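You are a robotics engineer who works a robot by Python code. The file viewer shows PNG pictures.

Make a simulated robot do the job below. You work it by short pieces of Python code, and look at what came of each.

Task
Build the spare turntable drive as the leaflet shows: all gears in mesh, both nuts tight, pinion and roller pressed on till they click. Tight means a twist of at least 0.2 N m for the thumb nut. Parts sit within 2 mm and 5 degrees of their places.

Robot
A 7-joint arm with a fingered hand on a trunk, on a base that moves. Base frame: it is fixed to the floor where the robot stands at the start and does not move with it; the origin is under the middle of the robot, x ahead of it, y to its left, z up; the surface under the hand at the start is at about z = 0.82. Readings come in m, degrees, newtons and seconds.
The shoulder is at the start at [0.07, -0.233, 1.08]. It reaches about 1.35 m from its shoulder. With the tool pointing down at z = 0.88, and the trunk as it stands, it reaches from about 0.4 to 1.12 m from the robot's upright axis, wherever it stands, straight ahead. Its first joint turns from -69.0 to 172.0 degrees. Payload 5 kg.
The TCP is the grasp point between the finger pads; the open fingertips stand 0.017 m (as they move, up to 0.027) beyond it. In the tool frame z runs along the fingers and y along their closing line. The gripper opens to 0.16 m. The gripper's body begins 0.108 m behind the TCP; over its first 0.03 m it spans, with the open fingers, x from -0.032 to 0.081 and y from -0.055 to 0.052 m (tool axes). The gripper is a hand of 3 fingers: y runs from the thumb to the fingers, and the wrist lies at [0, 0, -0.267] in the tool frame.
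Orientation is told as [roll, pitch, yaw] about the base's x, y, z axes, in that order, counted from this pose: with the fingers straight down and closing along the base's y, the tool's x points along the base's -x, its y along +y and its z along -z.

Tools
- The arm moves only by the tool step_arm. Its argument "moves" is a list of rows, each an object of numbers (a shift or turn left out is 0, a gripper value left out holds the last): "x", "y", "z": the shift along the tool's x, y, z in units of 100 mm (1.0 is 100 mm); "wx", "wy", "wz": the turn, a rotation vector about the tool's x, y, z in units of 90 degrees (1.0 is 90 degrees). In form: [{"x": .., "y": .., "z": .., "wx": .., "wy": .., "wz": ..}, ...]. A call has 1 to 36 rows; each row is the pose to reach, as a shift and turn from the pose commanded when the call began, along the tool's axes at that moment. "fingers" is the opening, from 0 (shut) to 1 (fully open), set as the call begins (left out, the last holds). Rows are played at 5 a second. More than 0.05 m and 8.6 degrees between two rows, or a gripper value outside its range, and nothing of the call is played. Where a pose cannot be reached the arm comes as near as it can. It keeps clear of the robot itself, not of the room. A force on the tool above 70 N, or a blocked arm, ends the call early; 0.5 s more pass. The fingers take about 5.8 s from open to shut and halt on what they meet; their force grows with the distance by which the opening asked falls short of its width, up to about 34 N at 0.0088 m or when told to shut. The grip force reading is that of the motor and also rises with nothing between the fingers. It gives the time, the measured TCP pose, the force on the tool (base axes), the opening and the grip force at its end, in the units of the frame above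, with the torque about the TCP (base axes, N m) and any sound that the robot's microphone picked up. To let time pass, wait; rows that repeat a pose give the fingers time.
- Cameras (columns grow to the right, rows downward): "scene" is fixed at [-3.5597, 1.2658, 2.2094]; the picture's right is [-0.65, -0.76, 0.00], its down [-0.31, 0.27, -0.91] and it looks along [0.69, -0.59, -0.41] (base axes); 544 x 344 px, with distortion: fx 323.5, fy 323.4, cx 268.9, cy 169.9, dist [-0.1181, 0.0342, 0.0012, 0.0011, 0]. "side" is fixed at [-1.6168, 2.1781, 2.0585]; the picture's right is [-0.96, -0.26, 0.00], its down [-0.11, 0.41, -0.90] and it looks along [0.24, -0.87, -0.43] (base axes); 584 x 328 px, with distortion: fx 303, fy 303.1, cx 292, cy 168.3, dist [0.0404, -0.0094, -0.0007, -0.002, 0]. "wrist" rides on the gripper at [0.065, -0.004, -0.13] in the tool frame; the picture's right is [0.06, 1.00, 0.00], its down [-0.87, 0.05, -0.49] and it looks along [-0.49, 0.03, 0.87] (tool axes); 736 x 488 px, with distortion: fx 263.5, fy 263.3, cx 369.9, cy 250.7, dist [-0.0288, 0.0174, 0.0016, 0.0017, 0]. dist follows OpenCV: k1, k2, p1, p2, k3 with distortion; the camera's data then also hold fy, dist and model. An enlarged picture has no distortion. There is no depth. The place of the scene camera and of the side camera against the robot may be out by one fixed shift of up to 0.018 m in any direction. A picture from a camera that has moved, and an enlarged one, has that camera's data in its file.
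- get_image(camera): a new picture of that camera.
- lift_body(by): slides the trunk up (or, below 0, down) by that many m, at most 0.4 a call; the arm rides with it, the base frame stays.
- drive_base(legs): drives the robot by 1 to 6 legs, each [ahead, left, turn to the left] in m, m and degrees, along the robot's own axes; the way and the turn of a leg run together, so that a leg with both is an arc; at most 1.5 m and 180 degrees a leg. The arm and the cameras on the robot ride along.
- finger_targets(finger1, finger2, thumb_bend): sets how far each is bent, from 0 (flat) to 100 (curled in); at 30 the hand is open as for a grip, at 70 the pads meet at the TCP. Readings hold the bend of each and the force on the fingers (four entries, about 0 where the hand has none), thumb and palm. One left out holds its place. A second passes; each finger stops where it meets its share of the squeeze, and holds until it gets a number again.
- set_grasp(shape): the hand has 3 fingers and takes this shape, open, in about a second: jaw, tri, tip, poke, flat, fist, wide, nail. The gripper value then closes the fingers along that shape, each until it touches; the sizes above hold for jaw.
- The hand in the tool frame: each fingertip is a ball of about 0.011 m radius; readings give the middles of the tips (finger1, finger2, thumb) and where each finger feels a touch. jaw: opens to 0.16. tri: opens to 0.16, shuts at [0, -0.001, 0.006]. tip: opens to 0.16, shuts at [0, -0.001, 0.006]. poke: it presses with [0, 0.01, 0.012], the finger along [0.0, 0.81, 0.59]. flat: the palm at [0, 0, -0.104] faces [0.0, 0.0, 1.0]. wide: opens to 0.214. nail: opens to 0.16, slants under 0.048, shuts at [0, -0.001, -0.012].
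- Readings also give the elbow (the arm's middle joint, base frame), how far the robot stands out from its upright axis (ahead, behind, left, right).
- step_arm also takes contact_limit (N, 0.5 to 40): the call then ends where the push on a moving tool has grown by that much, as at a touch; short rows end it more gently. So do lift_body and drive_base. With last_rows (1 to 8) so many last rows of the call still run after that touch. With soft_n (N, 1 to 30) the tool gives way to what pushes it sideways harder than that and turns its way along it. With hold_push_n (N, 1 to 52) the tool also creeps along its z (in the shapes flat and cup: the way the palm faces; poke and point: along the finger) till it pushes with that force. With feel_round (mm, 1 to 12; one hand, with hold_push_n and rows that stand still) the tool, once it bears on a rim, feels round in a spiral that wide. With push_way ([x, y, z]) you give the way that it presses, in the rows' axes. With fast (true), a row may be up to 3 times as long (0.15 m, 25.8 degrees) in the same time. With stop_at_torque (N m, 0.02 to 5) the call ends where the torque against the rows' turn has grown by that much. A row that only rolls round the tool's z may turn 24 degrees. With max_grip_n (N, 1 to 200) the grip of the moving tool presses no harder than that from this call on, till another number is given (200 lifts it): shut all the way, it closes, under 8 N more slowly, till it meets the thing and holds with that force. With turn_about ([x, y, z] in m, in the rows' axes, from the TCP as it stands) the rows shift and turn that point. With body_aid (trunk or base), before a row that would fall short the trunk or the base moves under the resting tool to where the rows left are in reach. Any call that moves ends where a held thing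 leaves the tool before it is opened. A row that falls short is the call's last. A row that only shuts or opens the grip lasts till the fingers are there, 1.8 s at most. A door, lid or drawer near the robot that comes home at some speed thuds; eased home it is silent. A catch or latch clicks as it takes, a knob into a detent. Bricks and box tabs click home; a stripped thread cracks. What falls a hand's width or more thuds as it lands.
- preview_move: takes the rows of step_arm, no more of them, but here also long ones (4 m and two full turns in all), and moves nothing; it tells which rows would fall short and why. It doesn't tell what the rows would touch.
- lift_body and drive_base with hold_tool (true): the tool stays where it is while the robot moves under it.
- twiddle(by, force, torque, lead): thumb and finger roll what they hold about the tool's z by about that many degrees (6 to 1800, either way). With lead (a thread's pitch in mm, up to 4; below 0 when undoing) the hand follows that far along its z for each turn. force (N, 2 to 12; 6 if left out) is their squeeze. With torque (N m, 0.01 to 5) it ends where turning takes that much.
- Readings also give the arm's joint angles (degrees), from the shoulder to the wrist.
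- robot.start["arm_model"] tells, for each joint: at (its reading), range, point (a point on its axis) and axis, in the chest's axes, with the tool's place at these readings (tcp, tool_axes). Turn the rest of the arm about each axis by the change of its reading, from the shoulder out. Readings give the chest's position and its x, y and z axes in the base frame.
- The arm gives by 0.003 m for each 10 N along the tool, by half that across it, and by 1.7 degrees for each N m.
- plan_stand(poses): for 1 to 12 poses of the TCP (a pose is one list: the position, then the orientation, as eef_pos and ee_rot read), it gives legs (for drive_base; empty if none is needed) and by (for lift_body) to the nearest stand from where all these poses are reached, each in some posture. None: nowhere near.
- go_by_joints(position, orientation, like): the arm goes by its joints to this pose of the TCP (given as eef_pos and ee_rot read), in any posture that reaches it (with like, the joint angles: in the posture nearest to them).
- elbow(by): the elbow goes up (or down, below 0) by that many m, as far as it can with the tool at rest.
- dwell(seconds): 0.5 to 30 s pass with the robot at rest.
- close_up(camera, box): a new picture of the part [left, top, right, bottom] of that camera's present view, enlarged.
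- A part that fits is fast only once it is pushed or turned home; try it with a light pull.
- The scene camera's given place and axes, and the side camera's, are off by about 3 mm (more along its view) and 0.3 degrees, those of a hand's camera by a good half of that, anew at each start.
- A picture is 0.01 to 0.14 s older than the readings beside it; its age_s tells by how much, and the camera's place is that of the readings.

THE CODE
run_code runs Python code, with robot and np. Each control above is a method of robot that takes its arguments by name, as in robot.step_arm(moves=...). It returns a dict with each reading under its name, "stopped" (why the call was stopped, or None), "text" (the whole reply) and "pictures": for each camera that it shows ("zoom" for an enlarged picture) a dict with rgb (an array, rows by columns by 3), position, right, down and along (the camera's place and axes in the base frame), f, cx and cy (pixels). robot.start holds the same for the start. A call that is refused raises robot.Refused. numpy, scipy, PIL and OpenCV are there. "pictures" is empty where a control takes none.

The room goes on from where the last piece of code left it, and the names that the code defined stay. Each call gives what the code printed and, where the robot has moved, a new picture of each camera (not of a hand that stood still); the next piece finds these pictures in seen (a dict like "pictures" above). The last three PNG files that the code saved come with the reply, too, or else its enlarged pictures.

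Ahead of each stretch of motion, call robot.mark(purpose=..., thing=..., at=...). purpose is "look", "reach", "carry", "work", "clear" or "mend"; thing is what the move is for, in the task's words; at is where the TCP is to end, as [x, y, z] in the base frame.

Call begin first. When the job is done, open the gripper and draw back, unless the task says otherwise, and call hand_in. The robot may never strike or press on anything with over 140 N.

Request:
begin()

```text
The code runs in /workdir/runs/start0.
time: 0.0
eef_pos: [0.4783, 0.3657, 1.0984]
ee_rot: [0.1, 0.1, -0.1]
contact_force: [0.7, 0.4, -0.4]
wrist_torque: [0.0, 0.0, 0.0]
opening: 0.1601
gripper_force: 0.1
shape: jaw
bend: [30.0, 30.0, 30.0]
finger forces: [0.0, 0.1, 0.1, 0.0, 0.0, 0.0]
fingertips: [[0.0149, 0.0905, 0.0072], [-0.015, 0.0894, 0.007], [0.0001, -0.0922, 0.0055]]
joint angles: [132.7, -12.8, -86.2, 88.4, -83.7, 41.5, 105.1]
elbow: [0.4652, -0.074, 1.4478]
trunk travel left (down, up): [-0.47, 0.47]
robot x, y, heading: [-0.0019, 0.0019, -0.0]
stands out: [0.562, 0.28, 0.469, 0.316]
chest position: [0.0043, 0.0008, 1.0781]
chest axes: [[1.0, 0.0, -0.0036], [0.0, 1.0, -0.0001], [0.0036, 0.0001, 1.0]]
at 0 s; pictures: scene, wrist, side
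```

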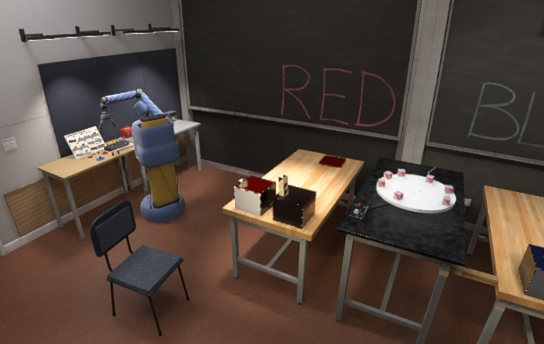

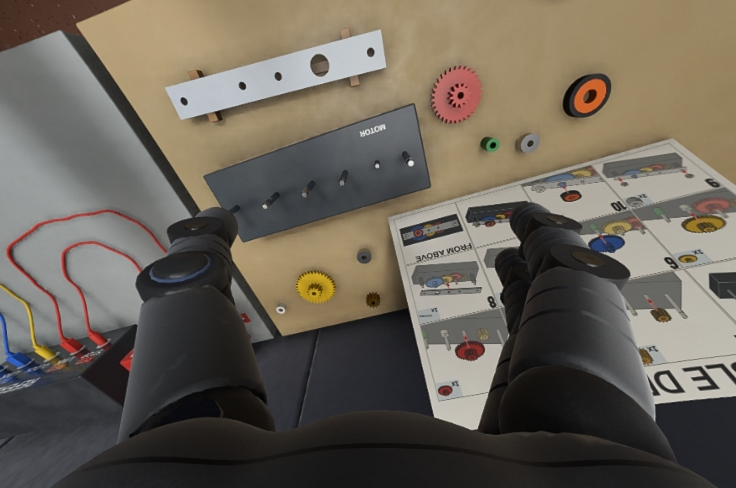

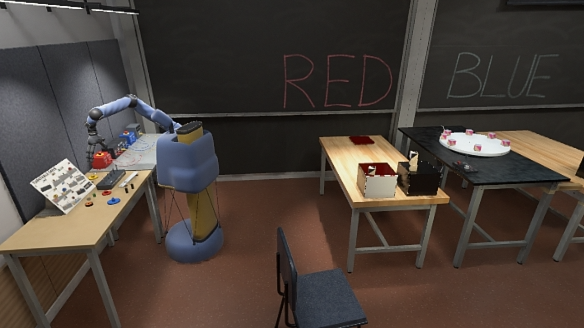

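```python
from PIL import Image
import cv2
print(robot.start.keys())
print(robot.start['arm_model'])
for k,v in robot.start['pictures'].items():
    print(k,{a:b for a,b in v.items() if a!='rgb'})
def zoom(cam,box,name=None):
    r=robot.close_up(camera=cam,box=box)
    p=r['pictures']['zoom']
    if name: Image.fromarray(p['rgb']).save(name)
    return p
p=zoom('side',[20,140,160,230],'a.png')
print({a:b for a,b in p.items() if a!='rgb'},p['rgb'].shape)
p=zoom('side',[25,155,105,220],'b.png')
p=zoom('scene',[55,115,145,175],'c.png')
```

```text
dict_keys(['stopped', 'text', 'time', 'eef_pos', 'ee_rot', 'contact_force', 'wrist_torque', 'opening', 'gripper_force', 'shape', 'bend', 'finger forces', 'fingertips', 'joint angles', 'elbow', 'trunk travel left (down, up)', 'robot x, y, heading', 'stands out', 'chest position', 'chest axes', 'pictures', 'arm_model'])
{'at': [132.72, -12.78, -86.19, 88.44, -83.68, 41.48, 105.06], 'range': [[-66.0, 170.0], [-23.0, 147.0], [-147.0, 147.0], [2.0, 144.0], [-84.0, 84.0], [-115.0, 115.0], [-172.0, 172.0]], 'point': [[0.0661, -0.1453, 0.0008], [0.0661, -0.2333, 0.0008], [0.1865, -0.196, 0.1127], [0.4594, -0.0724, 0.37], [0.407, 0.3501, 0.3597], [0.4677, 0.3663, 0.2895], [0.468, 0.3663, 0.2345]], 'axis': [[0.0, -1.0, -0.0001], [0.6811, 0.0, -0.7322], [0.7141, 0.2211, 0.6642], [-0.6688, -0.0649, 0.7406], [0.7194, 0.1947, 0.6667], [-0.2599, 0.9656, -0.0015], [0.0061, 0.0001, -1.0]], 'slides': [False, False, False, False, False, False, False], 'tcp': [0.4693, 0.3663, 0.0227], 'tool_axes': [[-1.0, 0.0, -0.0061], [0.0, 1.0, 0.0001], [0.0061, 0.0001, -1.0]]}
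scene {'position': array([-3.5597,  1.2658,  2.2094]), 'right': array([-0.6488, -0.761 ,  0.    ]), 'down': array([-0.314 ,  0.2677, -0.9109]), 'along': array([ 0.6932, -0.591 , -0.4126]), 'f': 323.5, 'cx': 268.9, 'cy': 169.9, 'fy': 323.4, 'dist': array([-0.1181,  0.0342,  0.0012,  0.0011,  0.    ]), 'model': 'radial', 'age_s': 0.106}
wrist {'position': array([0.4119, 0.3614, 1.2289]), 'right': array([-6.240e-02,  9.981e-01,  5.000e-04]), 'down': array([0.8703, 0.0542, 0.4894]), 'along': array([ 0.4885,  0.031 , -0.872 ]), 'f': 263.5, 'cx': 369.9, 'cy': 250.7, 'fy': 263.3, 'dist': array([-0.0288,  0.0174,  0.0016,  0.0017,  0.    ]), 'model': 'radial', 'age_s': 0.109}
side {'position': array([-1.6168,  2.1781,  2.0585]), 'right': array([-0.9645, -0.2639,  0.    ]), 'down': array([-0.1128,  0.4121, -0.9041]), 'along': array([ 0.2386, -0.8721, -0.4273]), 'f': 303.0, 'cx': 292.0, 'cy': 168.3, 'fy': 303.1, 'dist': array([ 0.0404, -0.0094, -0.0007, -0.002 ,  0.    ]), 'model': 'radial', 'age_s': 0.091}
{'position': array([-1.6168,  2.1781,  2.0585]), 'right': array([-0.9645, -0.2639,  0.    ]), 'down': array([-0.1128,  0.4121, -0.9041]), 'along': array([ 0.2386, -0.8721, -0.4273]), 'f': 1113.2, 'cx': 1016.7, 'cy': 102.6, 'age_s': 0.091} (327, 584, 3)
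at 0 s; pictures: a.png, b.png, c.png
```

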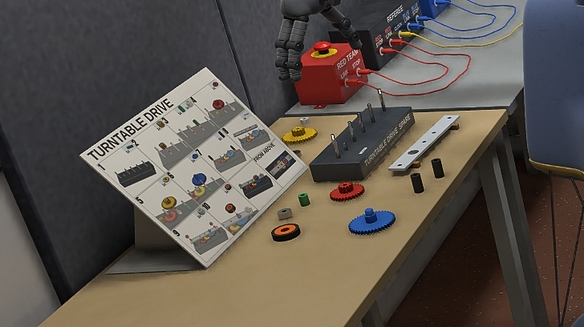

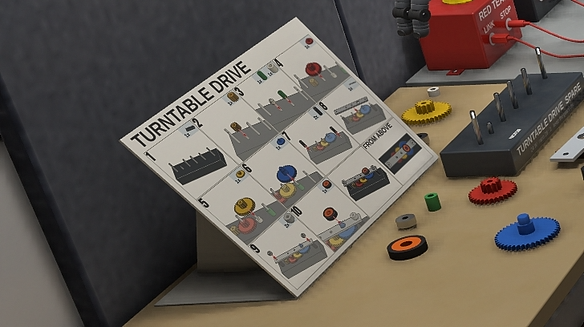

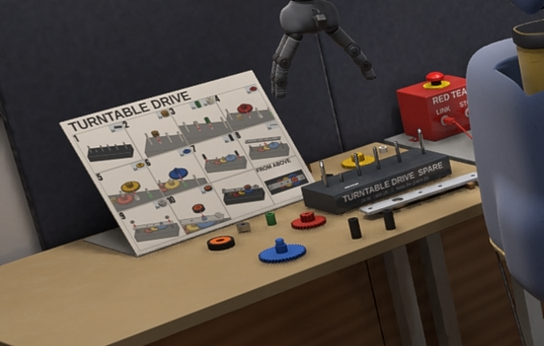

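```python
def zoom(cam,box,name=None,rot=0,up=1):
    r=robot.close_up(camera=cam,box=box)
    p=r['pictures']['zoom']
    if name:
        im=Image.fromarray(p['rgb'])
        if rot: im=im.rotate(rot,expand=True)
        if up!=1: im=im.resize((int(im.width*up),int(im.height*up)),Image.LANCZOS)
        im.save(name)
    return p
p=zoom('wrist',[380,130,736,420],'a.png',180,1.6)
print({a:b for a,b in p.items() if a!='rgb'},p['rgb'].shape)
p=zoom('wrist',[150,10,450,260],'b.png',180,1.6)
p=zoom('wrist',[400,0,640,170],'c.png',180,1.6)
```

```text
{'position': array([0.4119, 0.3614, 1.2289]), 'right': array([-6.240e-02,  9.981e-01,  5.000e-04]), 'down': array([0.8703, 0.0542, 0.4894]), 'along': array([ 0.4885,  0.031 , -0.872 ]), 'f': 437.7, 'cx': 92.6, 'cy': 203.3, 'age_s': 0.109} (486, 736, 3)
at 0 s; pictures: a.png, b.png, c.png
```

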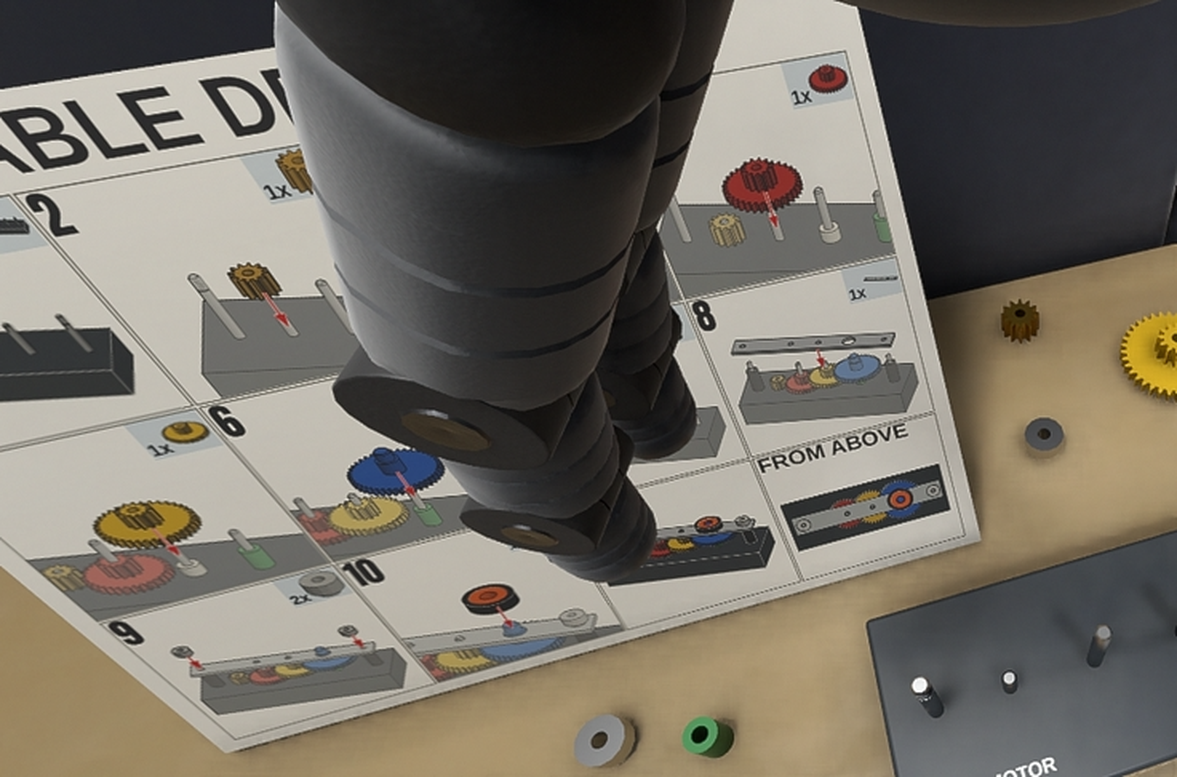

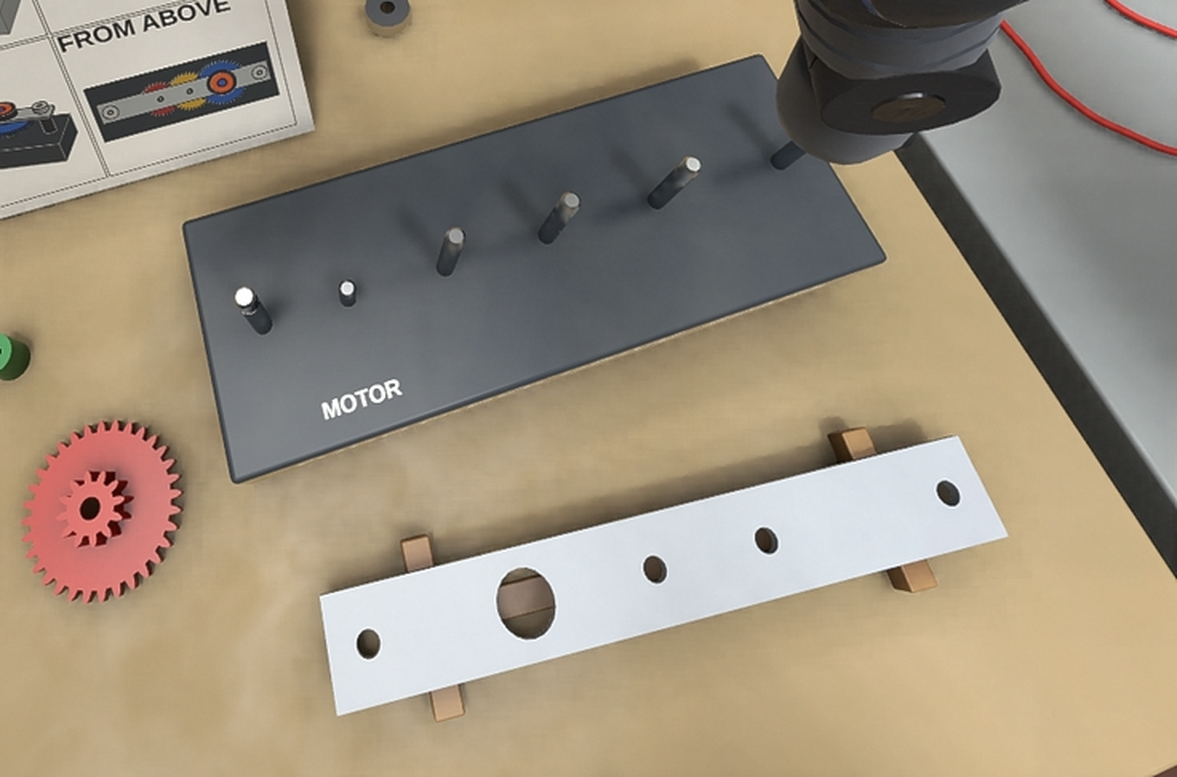

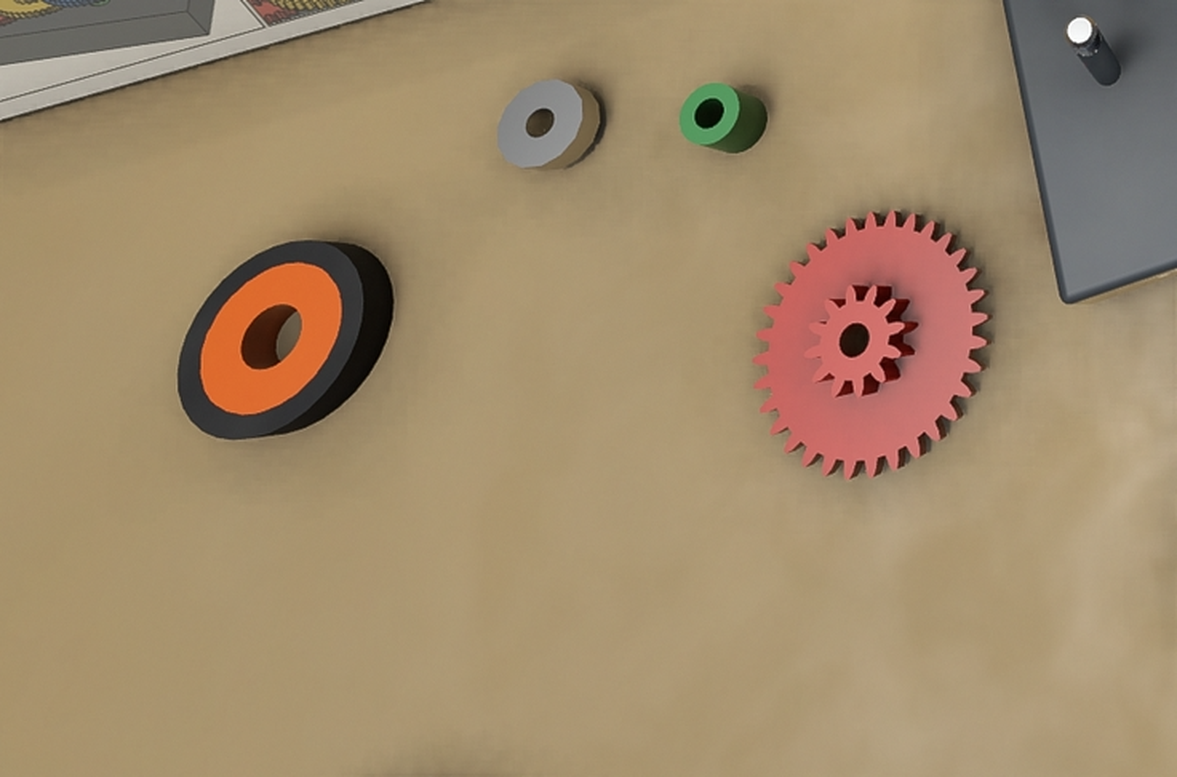

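```python
import pickle
def proj(p,X):
    X=np.asarray(X,float); d=X-p['position']
    z=d@p['along']; x=d@p['right']/z; y=d@p['down']/z
    if 'dist' in p:
        k1,k2,p1,p2,k3=p['dist']; r2=x*x+y*y; k=1+k1*r2+k2*r2**2+k3*r2**3
        x,y=x*k+2*p1*x*y+p2*(r2+2*x*x), y*k+p1*(r2+2*y*y)+2*p2*x*y
    return np.stack([p['f']*x+p['cx'],p.get('fy',p['f'])*y+p['cy']],-1)
def ray(p,u,v):
    if 'dist' in p:
        K=np.array([[p['f'],0,p['cx']],[0,p.get('fy',p['f']),p['cy']],[0,0,1.]])
        x,y=cv2.undistortPoints(np.array([[[u,v]]],float),K,np.array(p['dist'],float))[0,0]
    else:
        x=(u-p['cx'])/p['f']; y=(v-p['cy'])/p.get('fy',p['f'])
    d=p['along']+x*p['right']+y*p['down']
    return d/np.linalg.norm(d)
def onz(p,u,v,z):
    d=ray(p,u,v); t=(z-p['position'][2])/d[2]
    return p['position']+t*d
def tri(obs):
    A=np.zeros((3,3));b=np.zeros(3)
    for p,u,v in obs:
        d=ray(p,u,v);M=np.eye(3)-np.outer(d,d);A+=M;b+=M@p['position']
    X=np.linalg.solve(A,b)
    return X,[np.linalg.norm(np.cross(X-p['position'],ray(p,u,v))) for p,u,v in obs]
p=zoom('side',[28,157,100,216],'a.png',0,2)
print(p['f'])
p=zoom('side',[45,160,100,200],'b.png',0,2)
print(p['f'])
p=zoom('wrist',[395,290,515,410],'c.png',180,1.6)
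print(p['f'])
```

```text
1709.1
2520.9
1059.2
at 0 s; pictures: a.png, b.png, c.png
```

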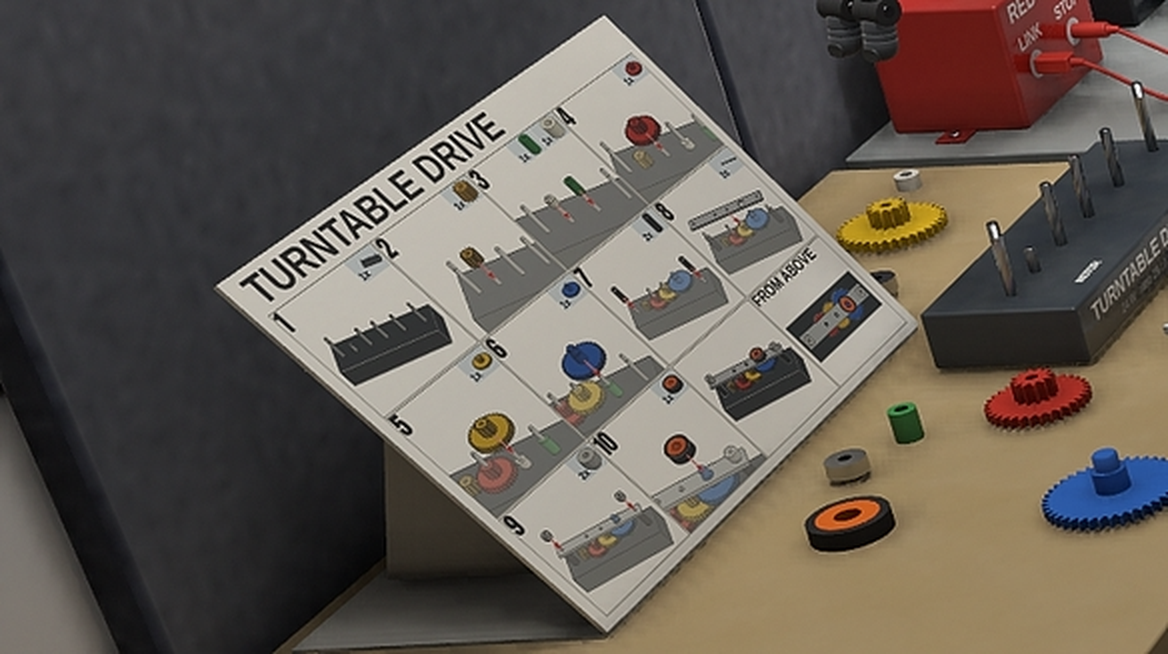

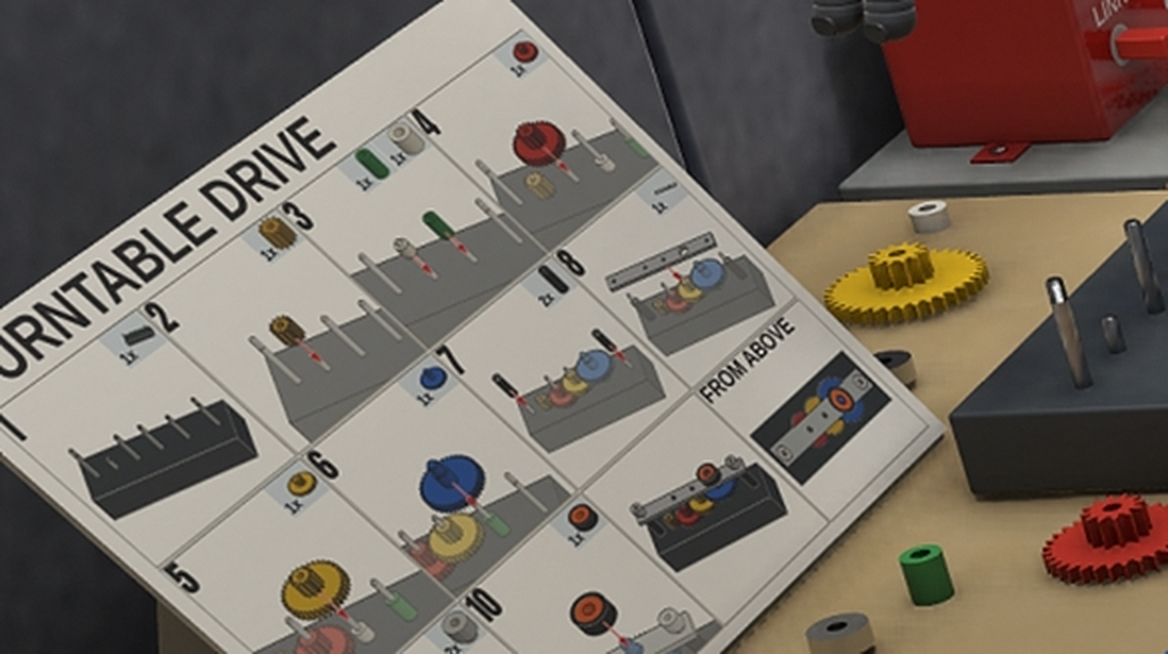

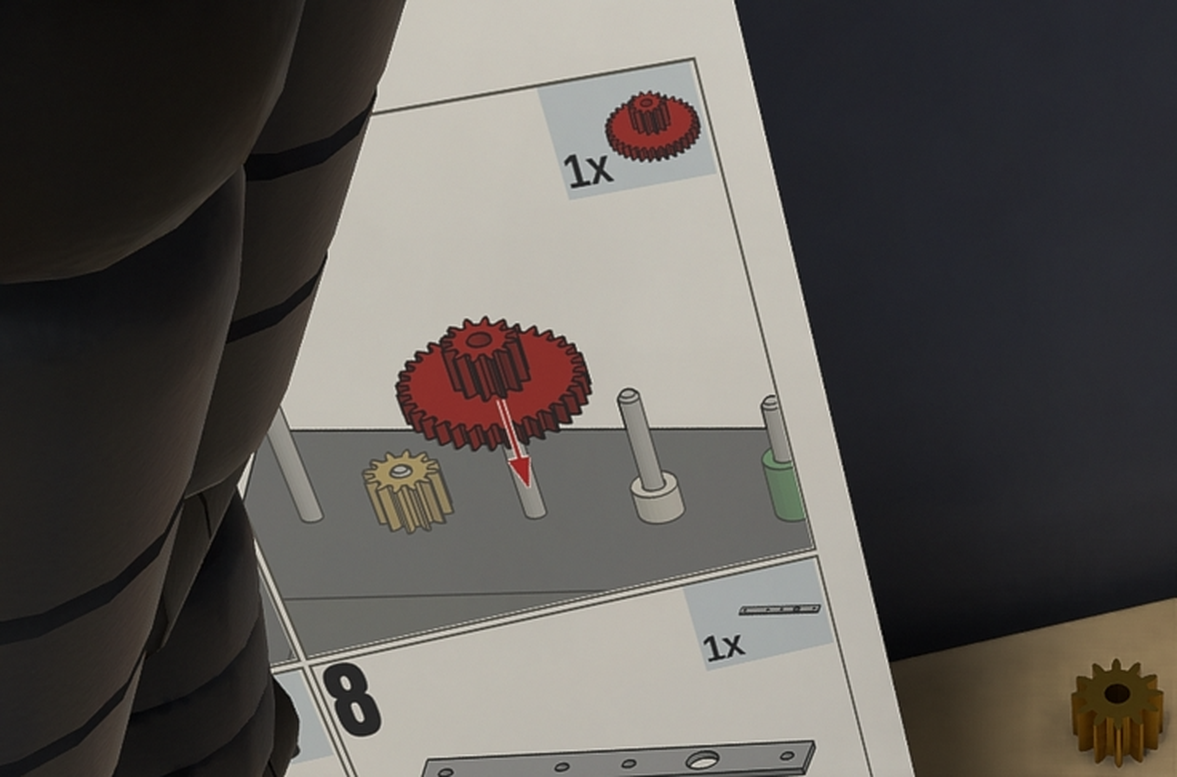

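```python
p=zoom('wrist',[390,200,520,320],'a.png',180,1.6)
p=zoom('wrist',[515,140,736,290],'b.png',180,1.6)
p=zoom('wrist',[610,260,736,380],'c.png',180,1.6)
```

```text
at 0 s; pictures: a.png, b.png, c.png
```

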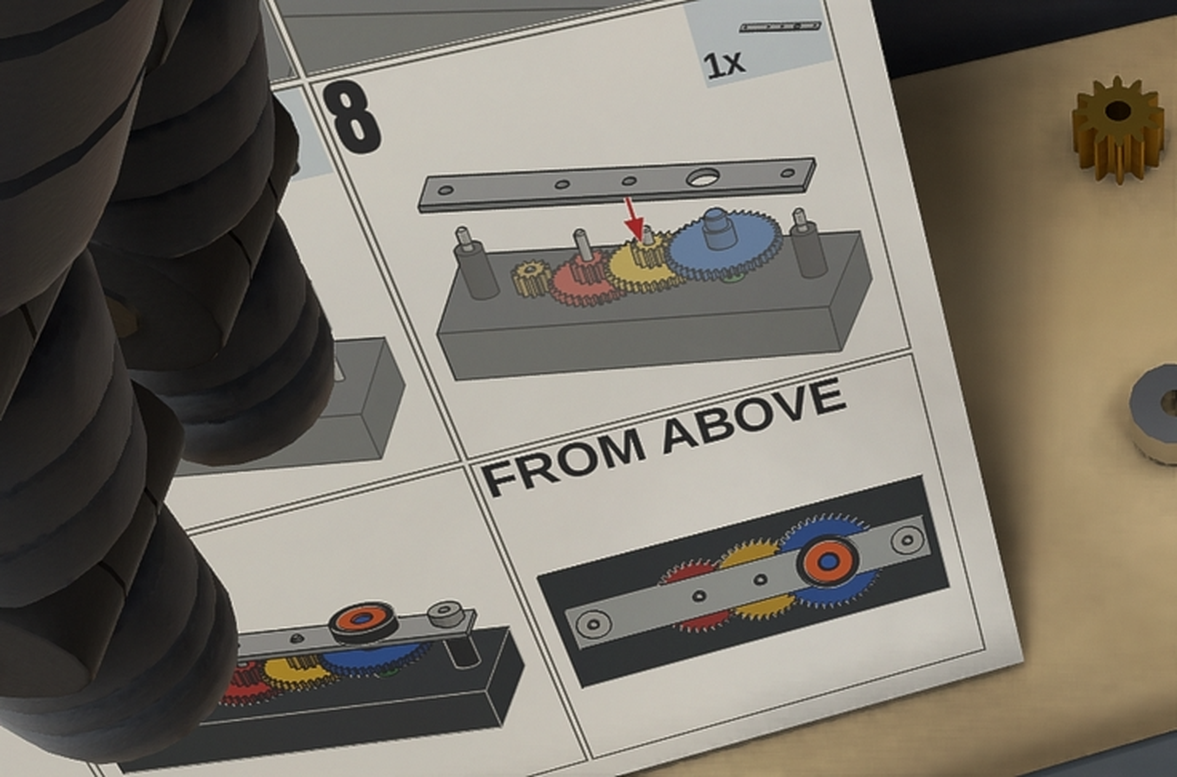

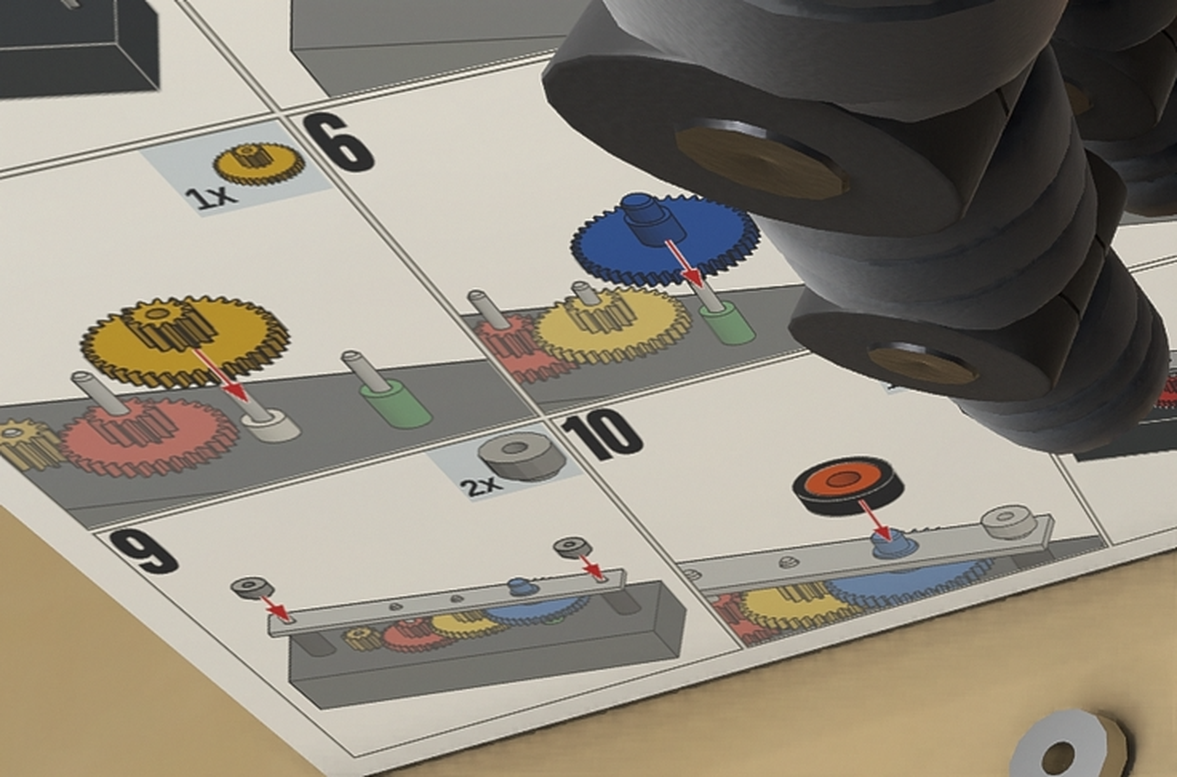

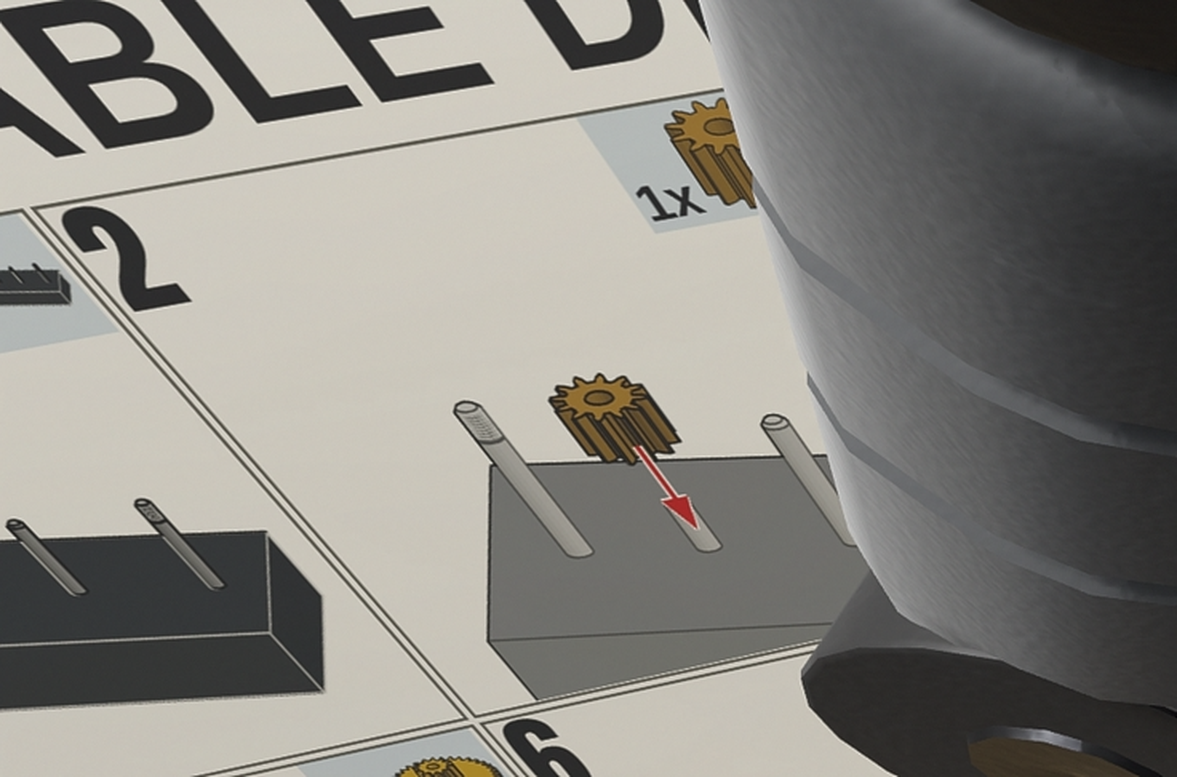

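```python
p=zoom('wrist',[268,240,390,322],'a.png',180,1.6)
p=zoom('wrist',[310,125,432,206],'b.png',180,1.6)
p=zoom('wrist',[210,155,332,236],'c.png',180,1.6)
```

```text
at 0 s; pictures: a.png, b.png, c.png
```

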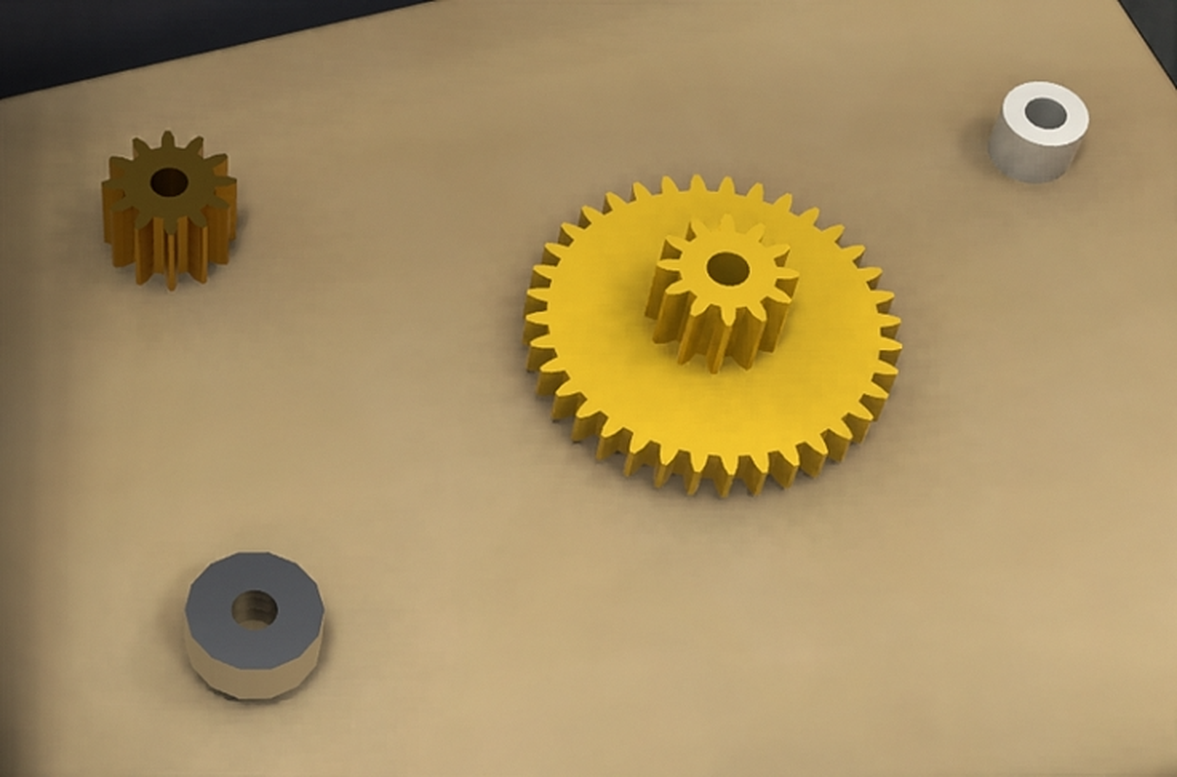

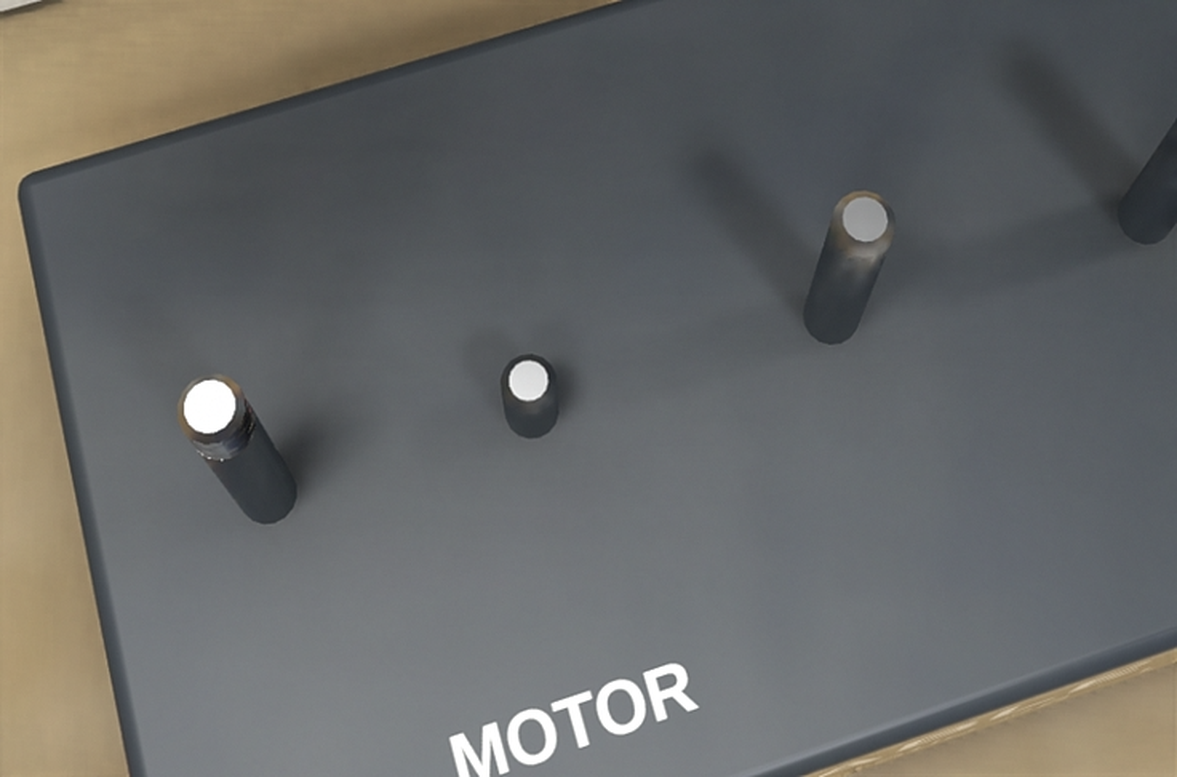

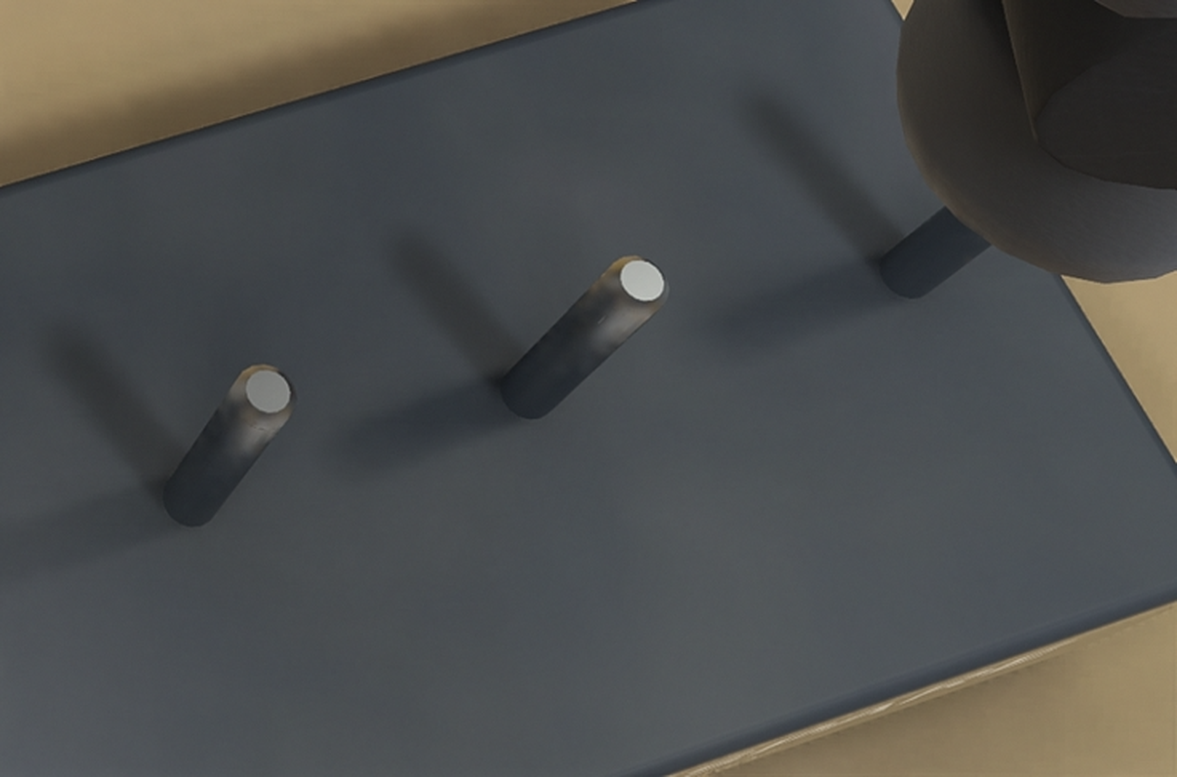

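```python
import time
VIEWS={}
def mosaic(cam,box,step=(110,72)):
    W,H={'wrist':(122,81),'side':(97,54),'scene':(90,57)}[cam]
    out=[]
    xs=np.linspace(box[0],box[2]-W,max(1,int(np.ceil((box[2]-box[0]-W)/(W*0.85)))+1))
    ys=np.linspace(box[1],box[3]-H,max(1,int(np.ceil((box[3]-box[1]-H)/(H*0.85)))+1))
    for y in ys:
        for x in xs:
            out.append(zoom(cam,[int(x),int(y),int(x)+W,int(y)+H]))
    return out
t=time.time()
VIEWS['w0']=mosaic('wrist',[150,10,640,330])
VIEWS['s0']=mosaic('side',[20,145,160,225])
VIEWS['c0']=mosaic('scene',[55,115,150,175])
print(time.time()-t,[len(v) for v in VIEWS.values()])
print([ (p['f'],p['cx'],p['cy']) for p in VIEWS['w0']])
def top(ps,c,z,half,res,ang=0):
    # rectified view on plane z: picture up=+x, left=+y
    if isinstance(ps,dict): ps=[ps]
    if np.isscalar(half): half=(half,half)
    nx=int(round(2*half[0]/res))+1; ny=int(round(2*half[1]/res))+1
    xs=c[0]+half[0]-np.arange(nx)*res; ys=c[1]+half[1]-np.arange(ny)*res
    X=np.stack(list(np.meshgrid(xs,ys,indexing='ij'))+[np.full((nx,ny),z)],-1)
    out=np.zeros((nx,ny,3),np.uint8); best=np.zeros((nx,ny))
    for p in ps:
        uv=proj(p,X).astype(np.float32); h,w=p['rgb'].shape[:2]
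        m=np.minimum(np.minimum(uv[...,0],w-1-uv[...,0]),np.minimum(uv[...,1],h-1-uv[...,1]))
        k=m>best
        if k.any():
            im=cv2.remap(np.ascontiguousarray(p['rgb']),uv[...,0],uv[...,1],cv2.INTER_CUBIC)
            out[k]=im[k]; best[k]=m[k]
    return out
def grid(im,c,half,res,step,lab=True):
    if np.isscalar(half): half=(half,half)
    im=im.copy(); ov=im.copy()
    for x in np.arange(np.ceil((c[0]-half[0])/step),np.floor((c[0]+half[0])/step)+1)*step:
        r=int(round((c[0]+half[0]-x)/res)); cv2.line(ov,(0,r),(im.shape[1],r),(0,255,255),1)
    for y in np.arange(np.ceil((c[1]-half[1])/step),np.floor((c[1]+half[1])/step)+1)*step:
        r=int(round((c[1]+half[1]-y)/res)); cv2.line(ov,(r,0),(r,im.shape[0]),(0,255,255),1)
    im=cv2.addWeighted(im,.7,ov,.3,0)
    for x in np.arange(np.ceil((c[0]-half[0])/step),np.floor((c[0]+half[0])/step)+1)*step:
        r=int(round((c[0]+half[0]-x)/res)); cv2.putText(im,'%.0f'%(x*1000),(2,r-2),0,.4,(255,255,0),1)
    for y in np.arange(np.ceil((c[1]-half[1])/step),np.floor((c[1]+half[1])/step)+1)*step:
        r=int(round((c[1]+half[1]-y)/res)); cv2.putText(im,'%.0f'%(y*1000),(r+2,12),0,.4,(255,255,0),1)
    return im
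def save(im,n): Image.fromarray(im).save(n)
c=(0.56,0.40);h=(0.24,0.34)
save(grid(top(VIEWS['w0'],c,0.82,h,0.0005),c,h,0.0005,0.05),'a.png')
save(grid(top(VIEWS['s0'],c,0.82,h,0.0005),c,h,0.0005,0.05),'b.png')
save(grid(top(VIEWS['c0'],c,0.82,h,0.0005),c,h,0.0005,0.05),'c.png')
```

```text
19.818087339401245 [25, 4, 4]
[(1546.9, 1316.7, 1438.9), (1537.5, 766.1, 1429.7), (1537.5, 222.0, 1429.1), (1543.8, -324.2, 1433.4), (1545.3, -862.9, 1430.9), (1539.0, 1310.7, 1081.4), (1532.9, 764.1, 1076.1), (1543.8, 220.6, 1080.2), (1543.8, -323.7, 1080.2), (1553.2, -871.9, 1086.9), (1540.6, 1310.5, 726.1), (1548.4, 766.5, 725.8), (1561.1, 218.7, 727.7), (1553.2, -327.2, 727.0), (1557.9, -875.5, 729.7), (1547.8, 1314.1, 371.4), (1565.9, 769.5, 371.2), (1575.7, 217.3, 371.0), (1567.6, -332.7, 371.6), (1562.7, -878.6, 372.0), (1551.0, 1315.3, 13.3), (1567.6, 769.4, 10.9), (1577.3, 217.7, 10.5), (1569.2, -332.6, 11.4), (1565.9, -881.1, 12.9)]
at 0 s; pictures: a.png, b.png, c.png
```

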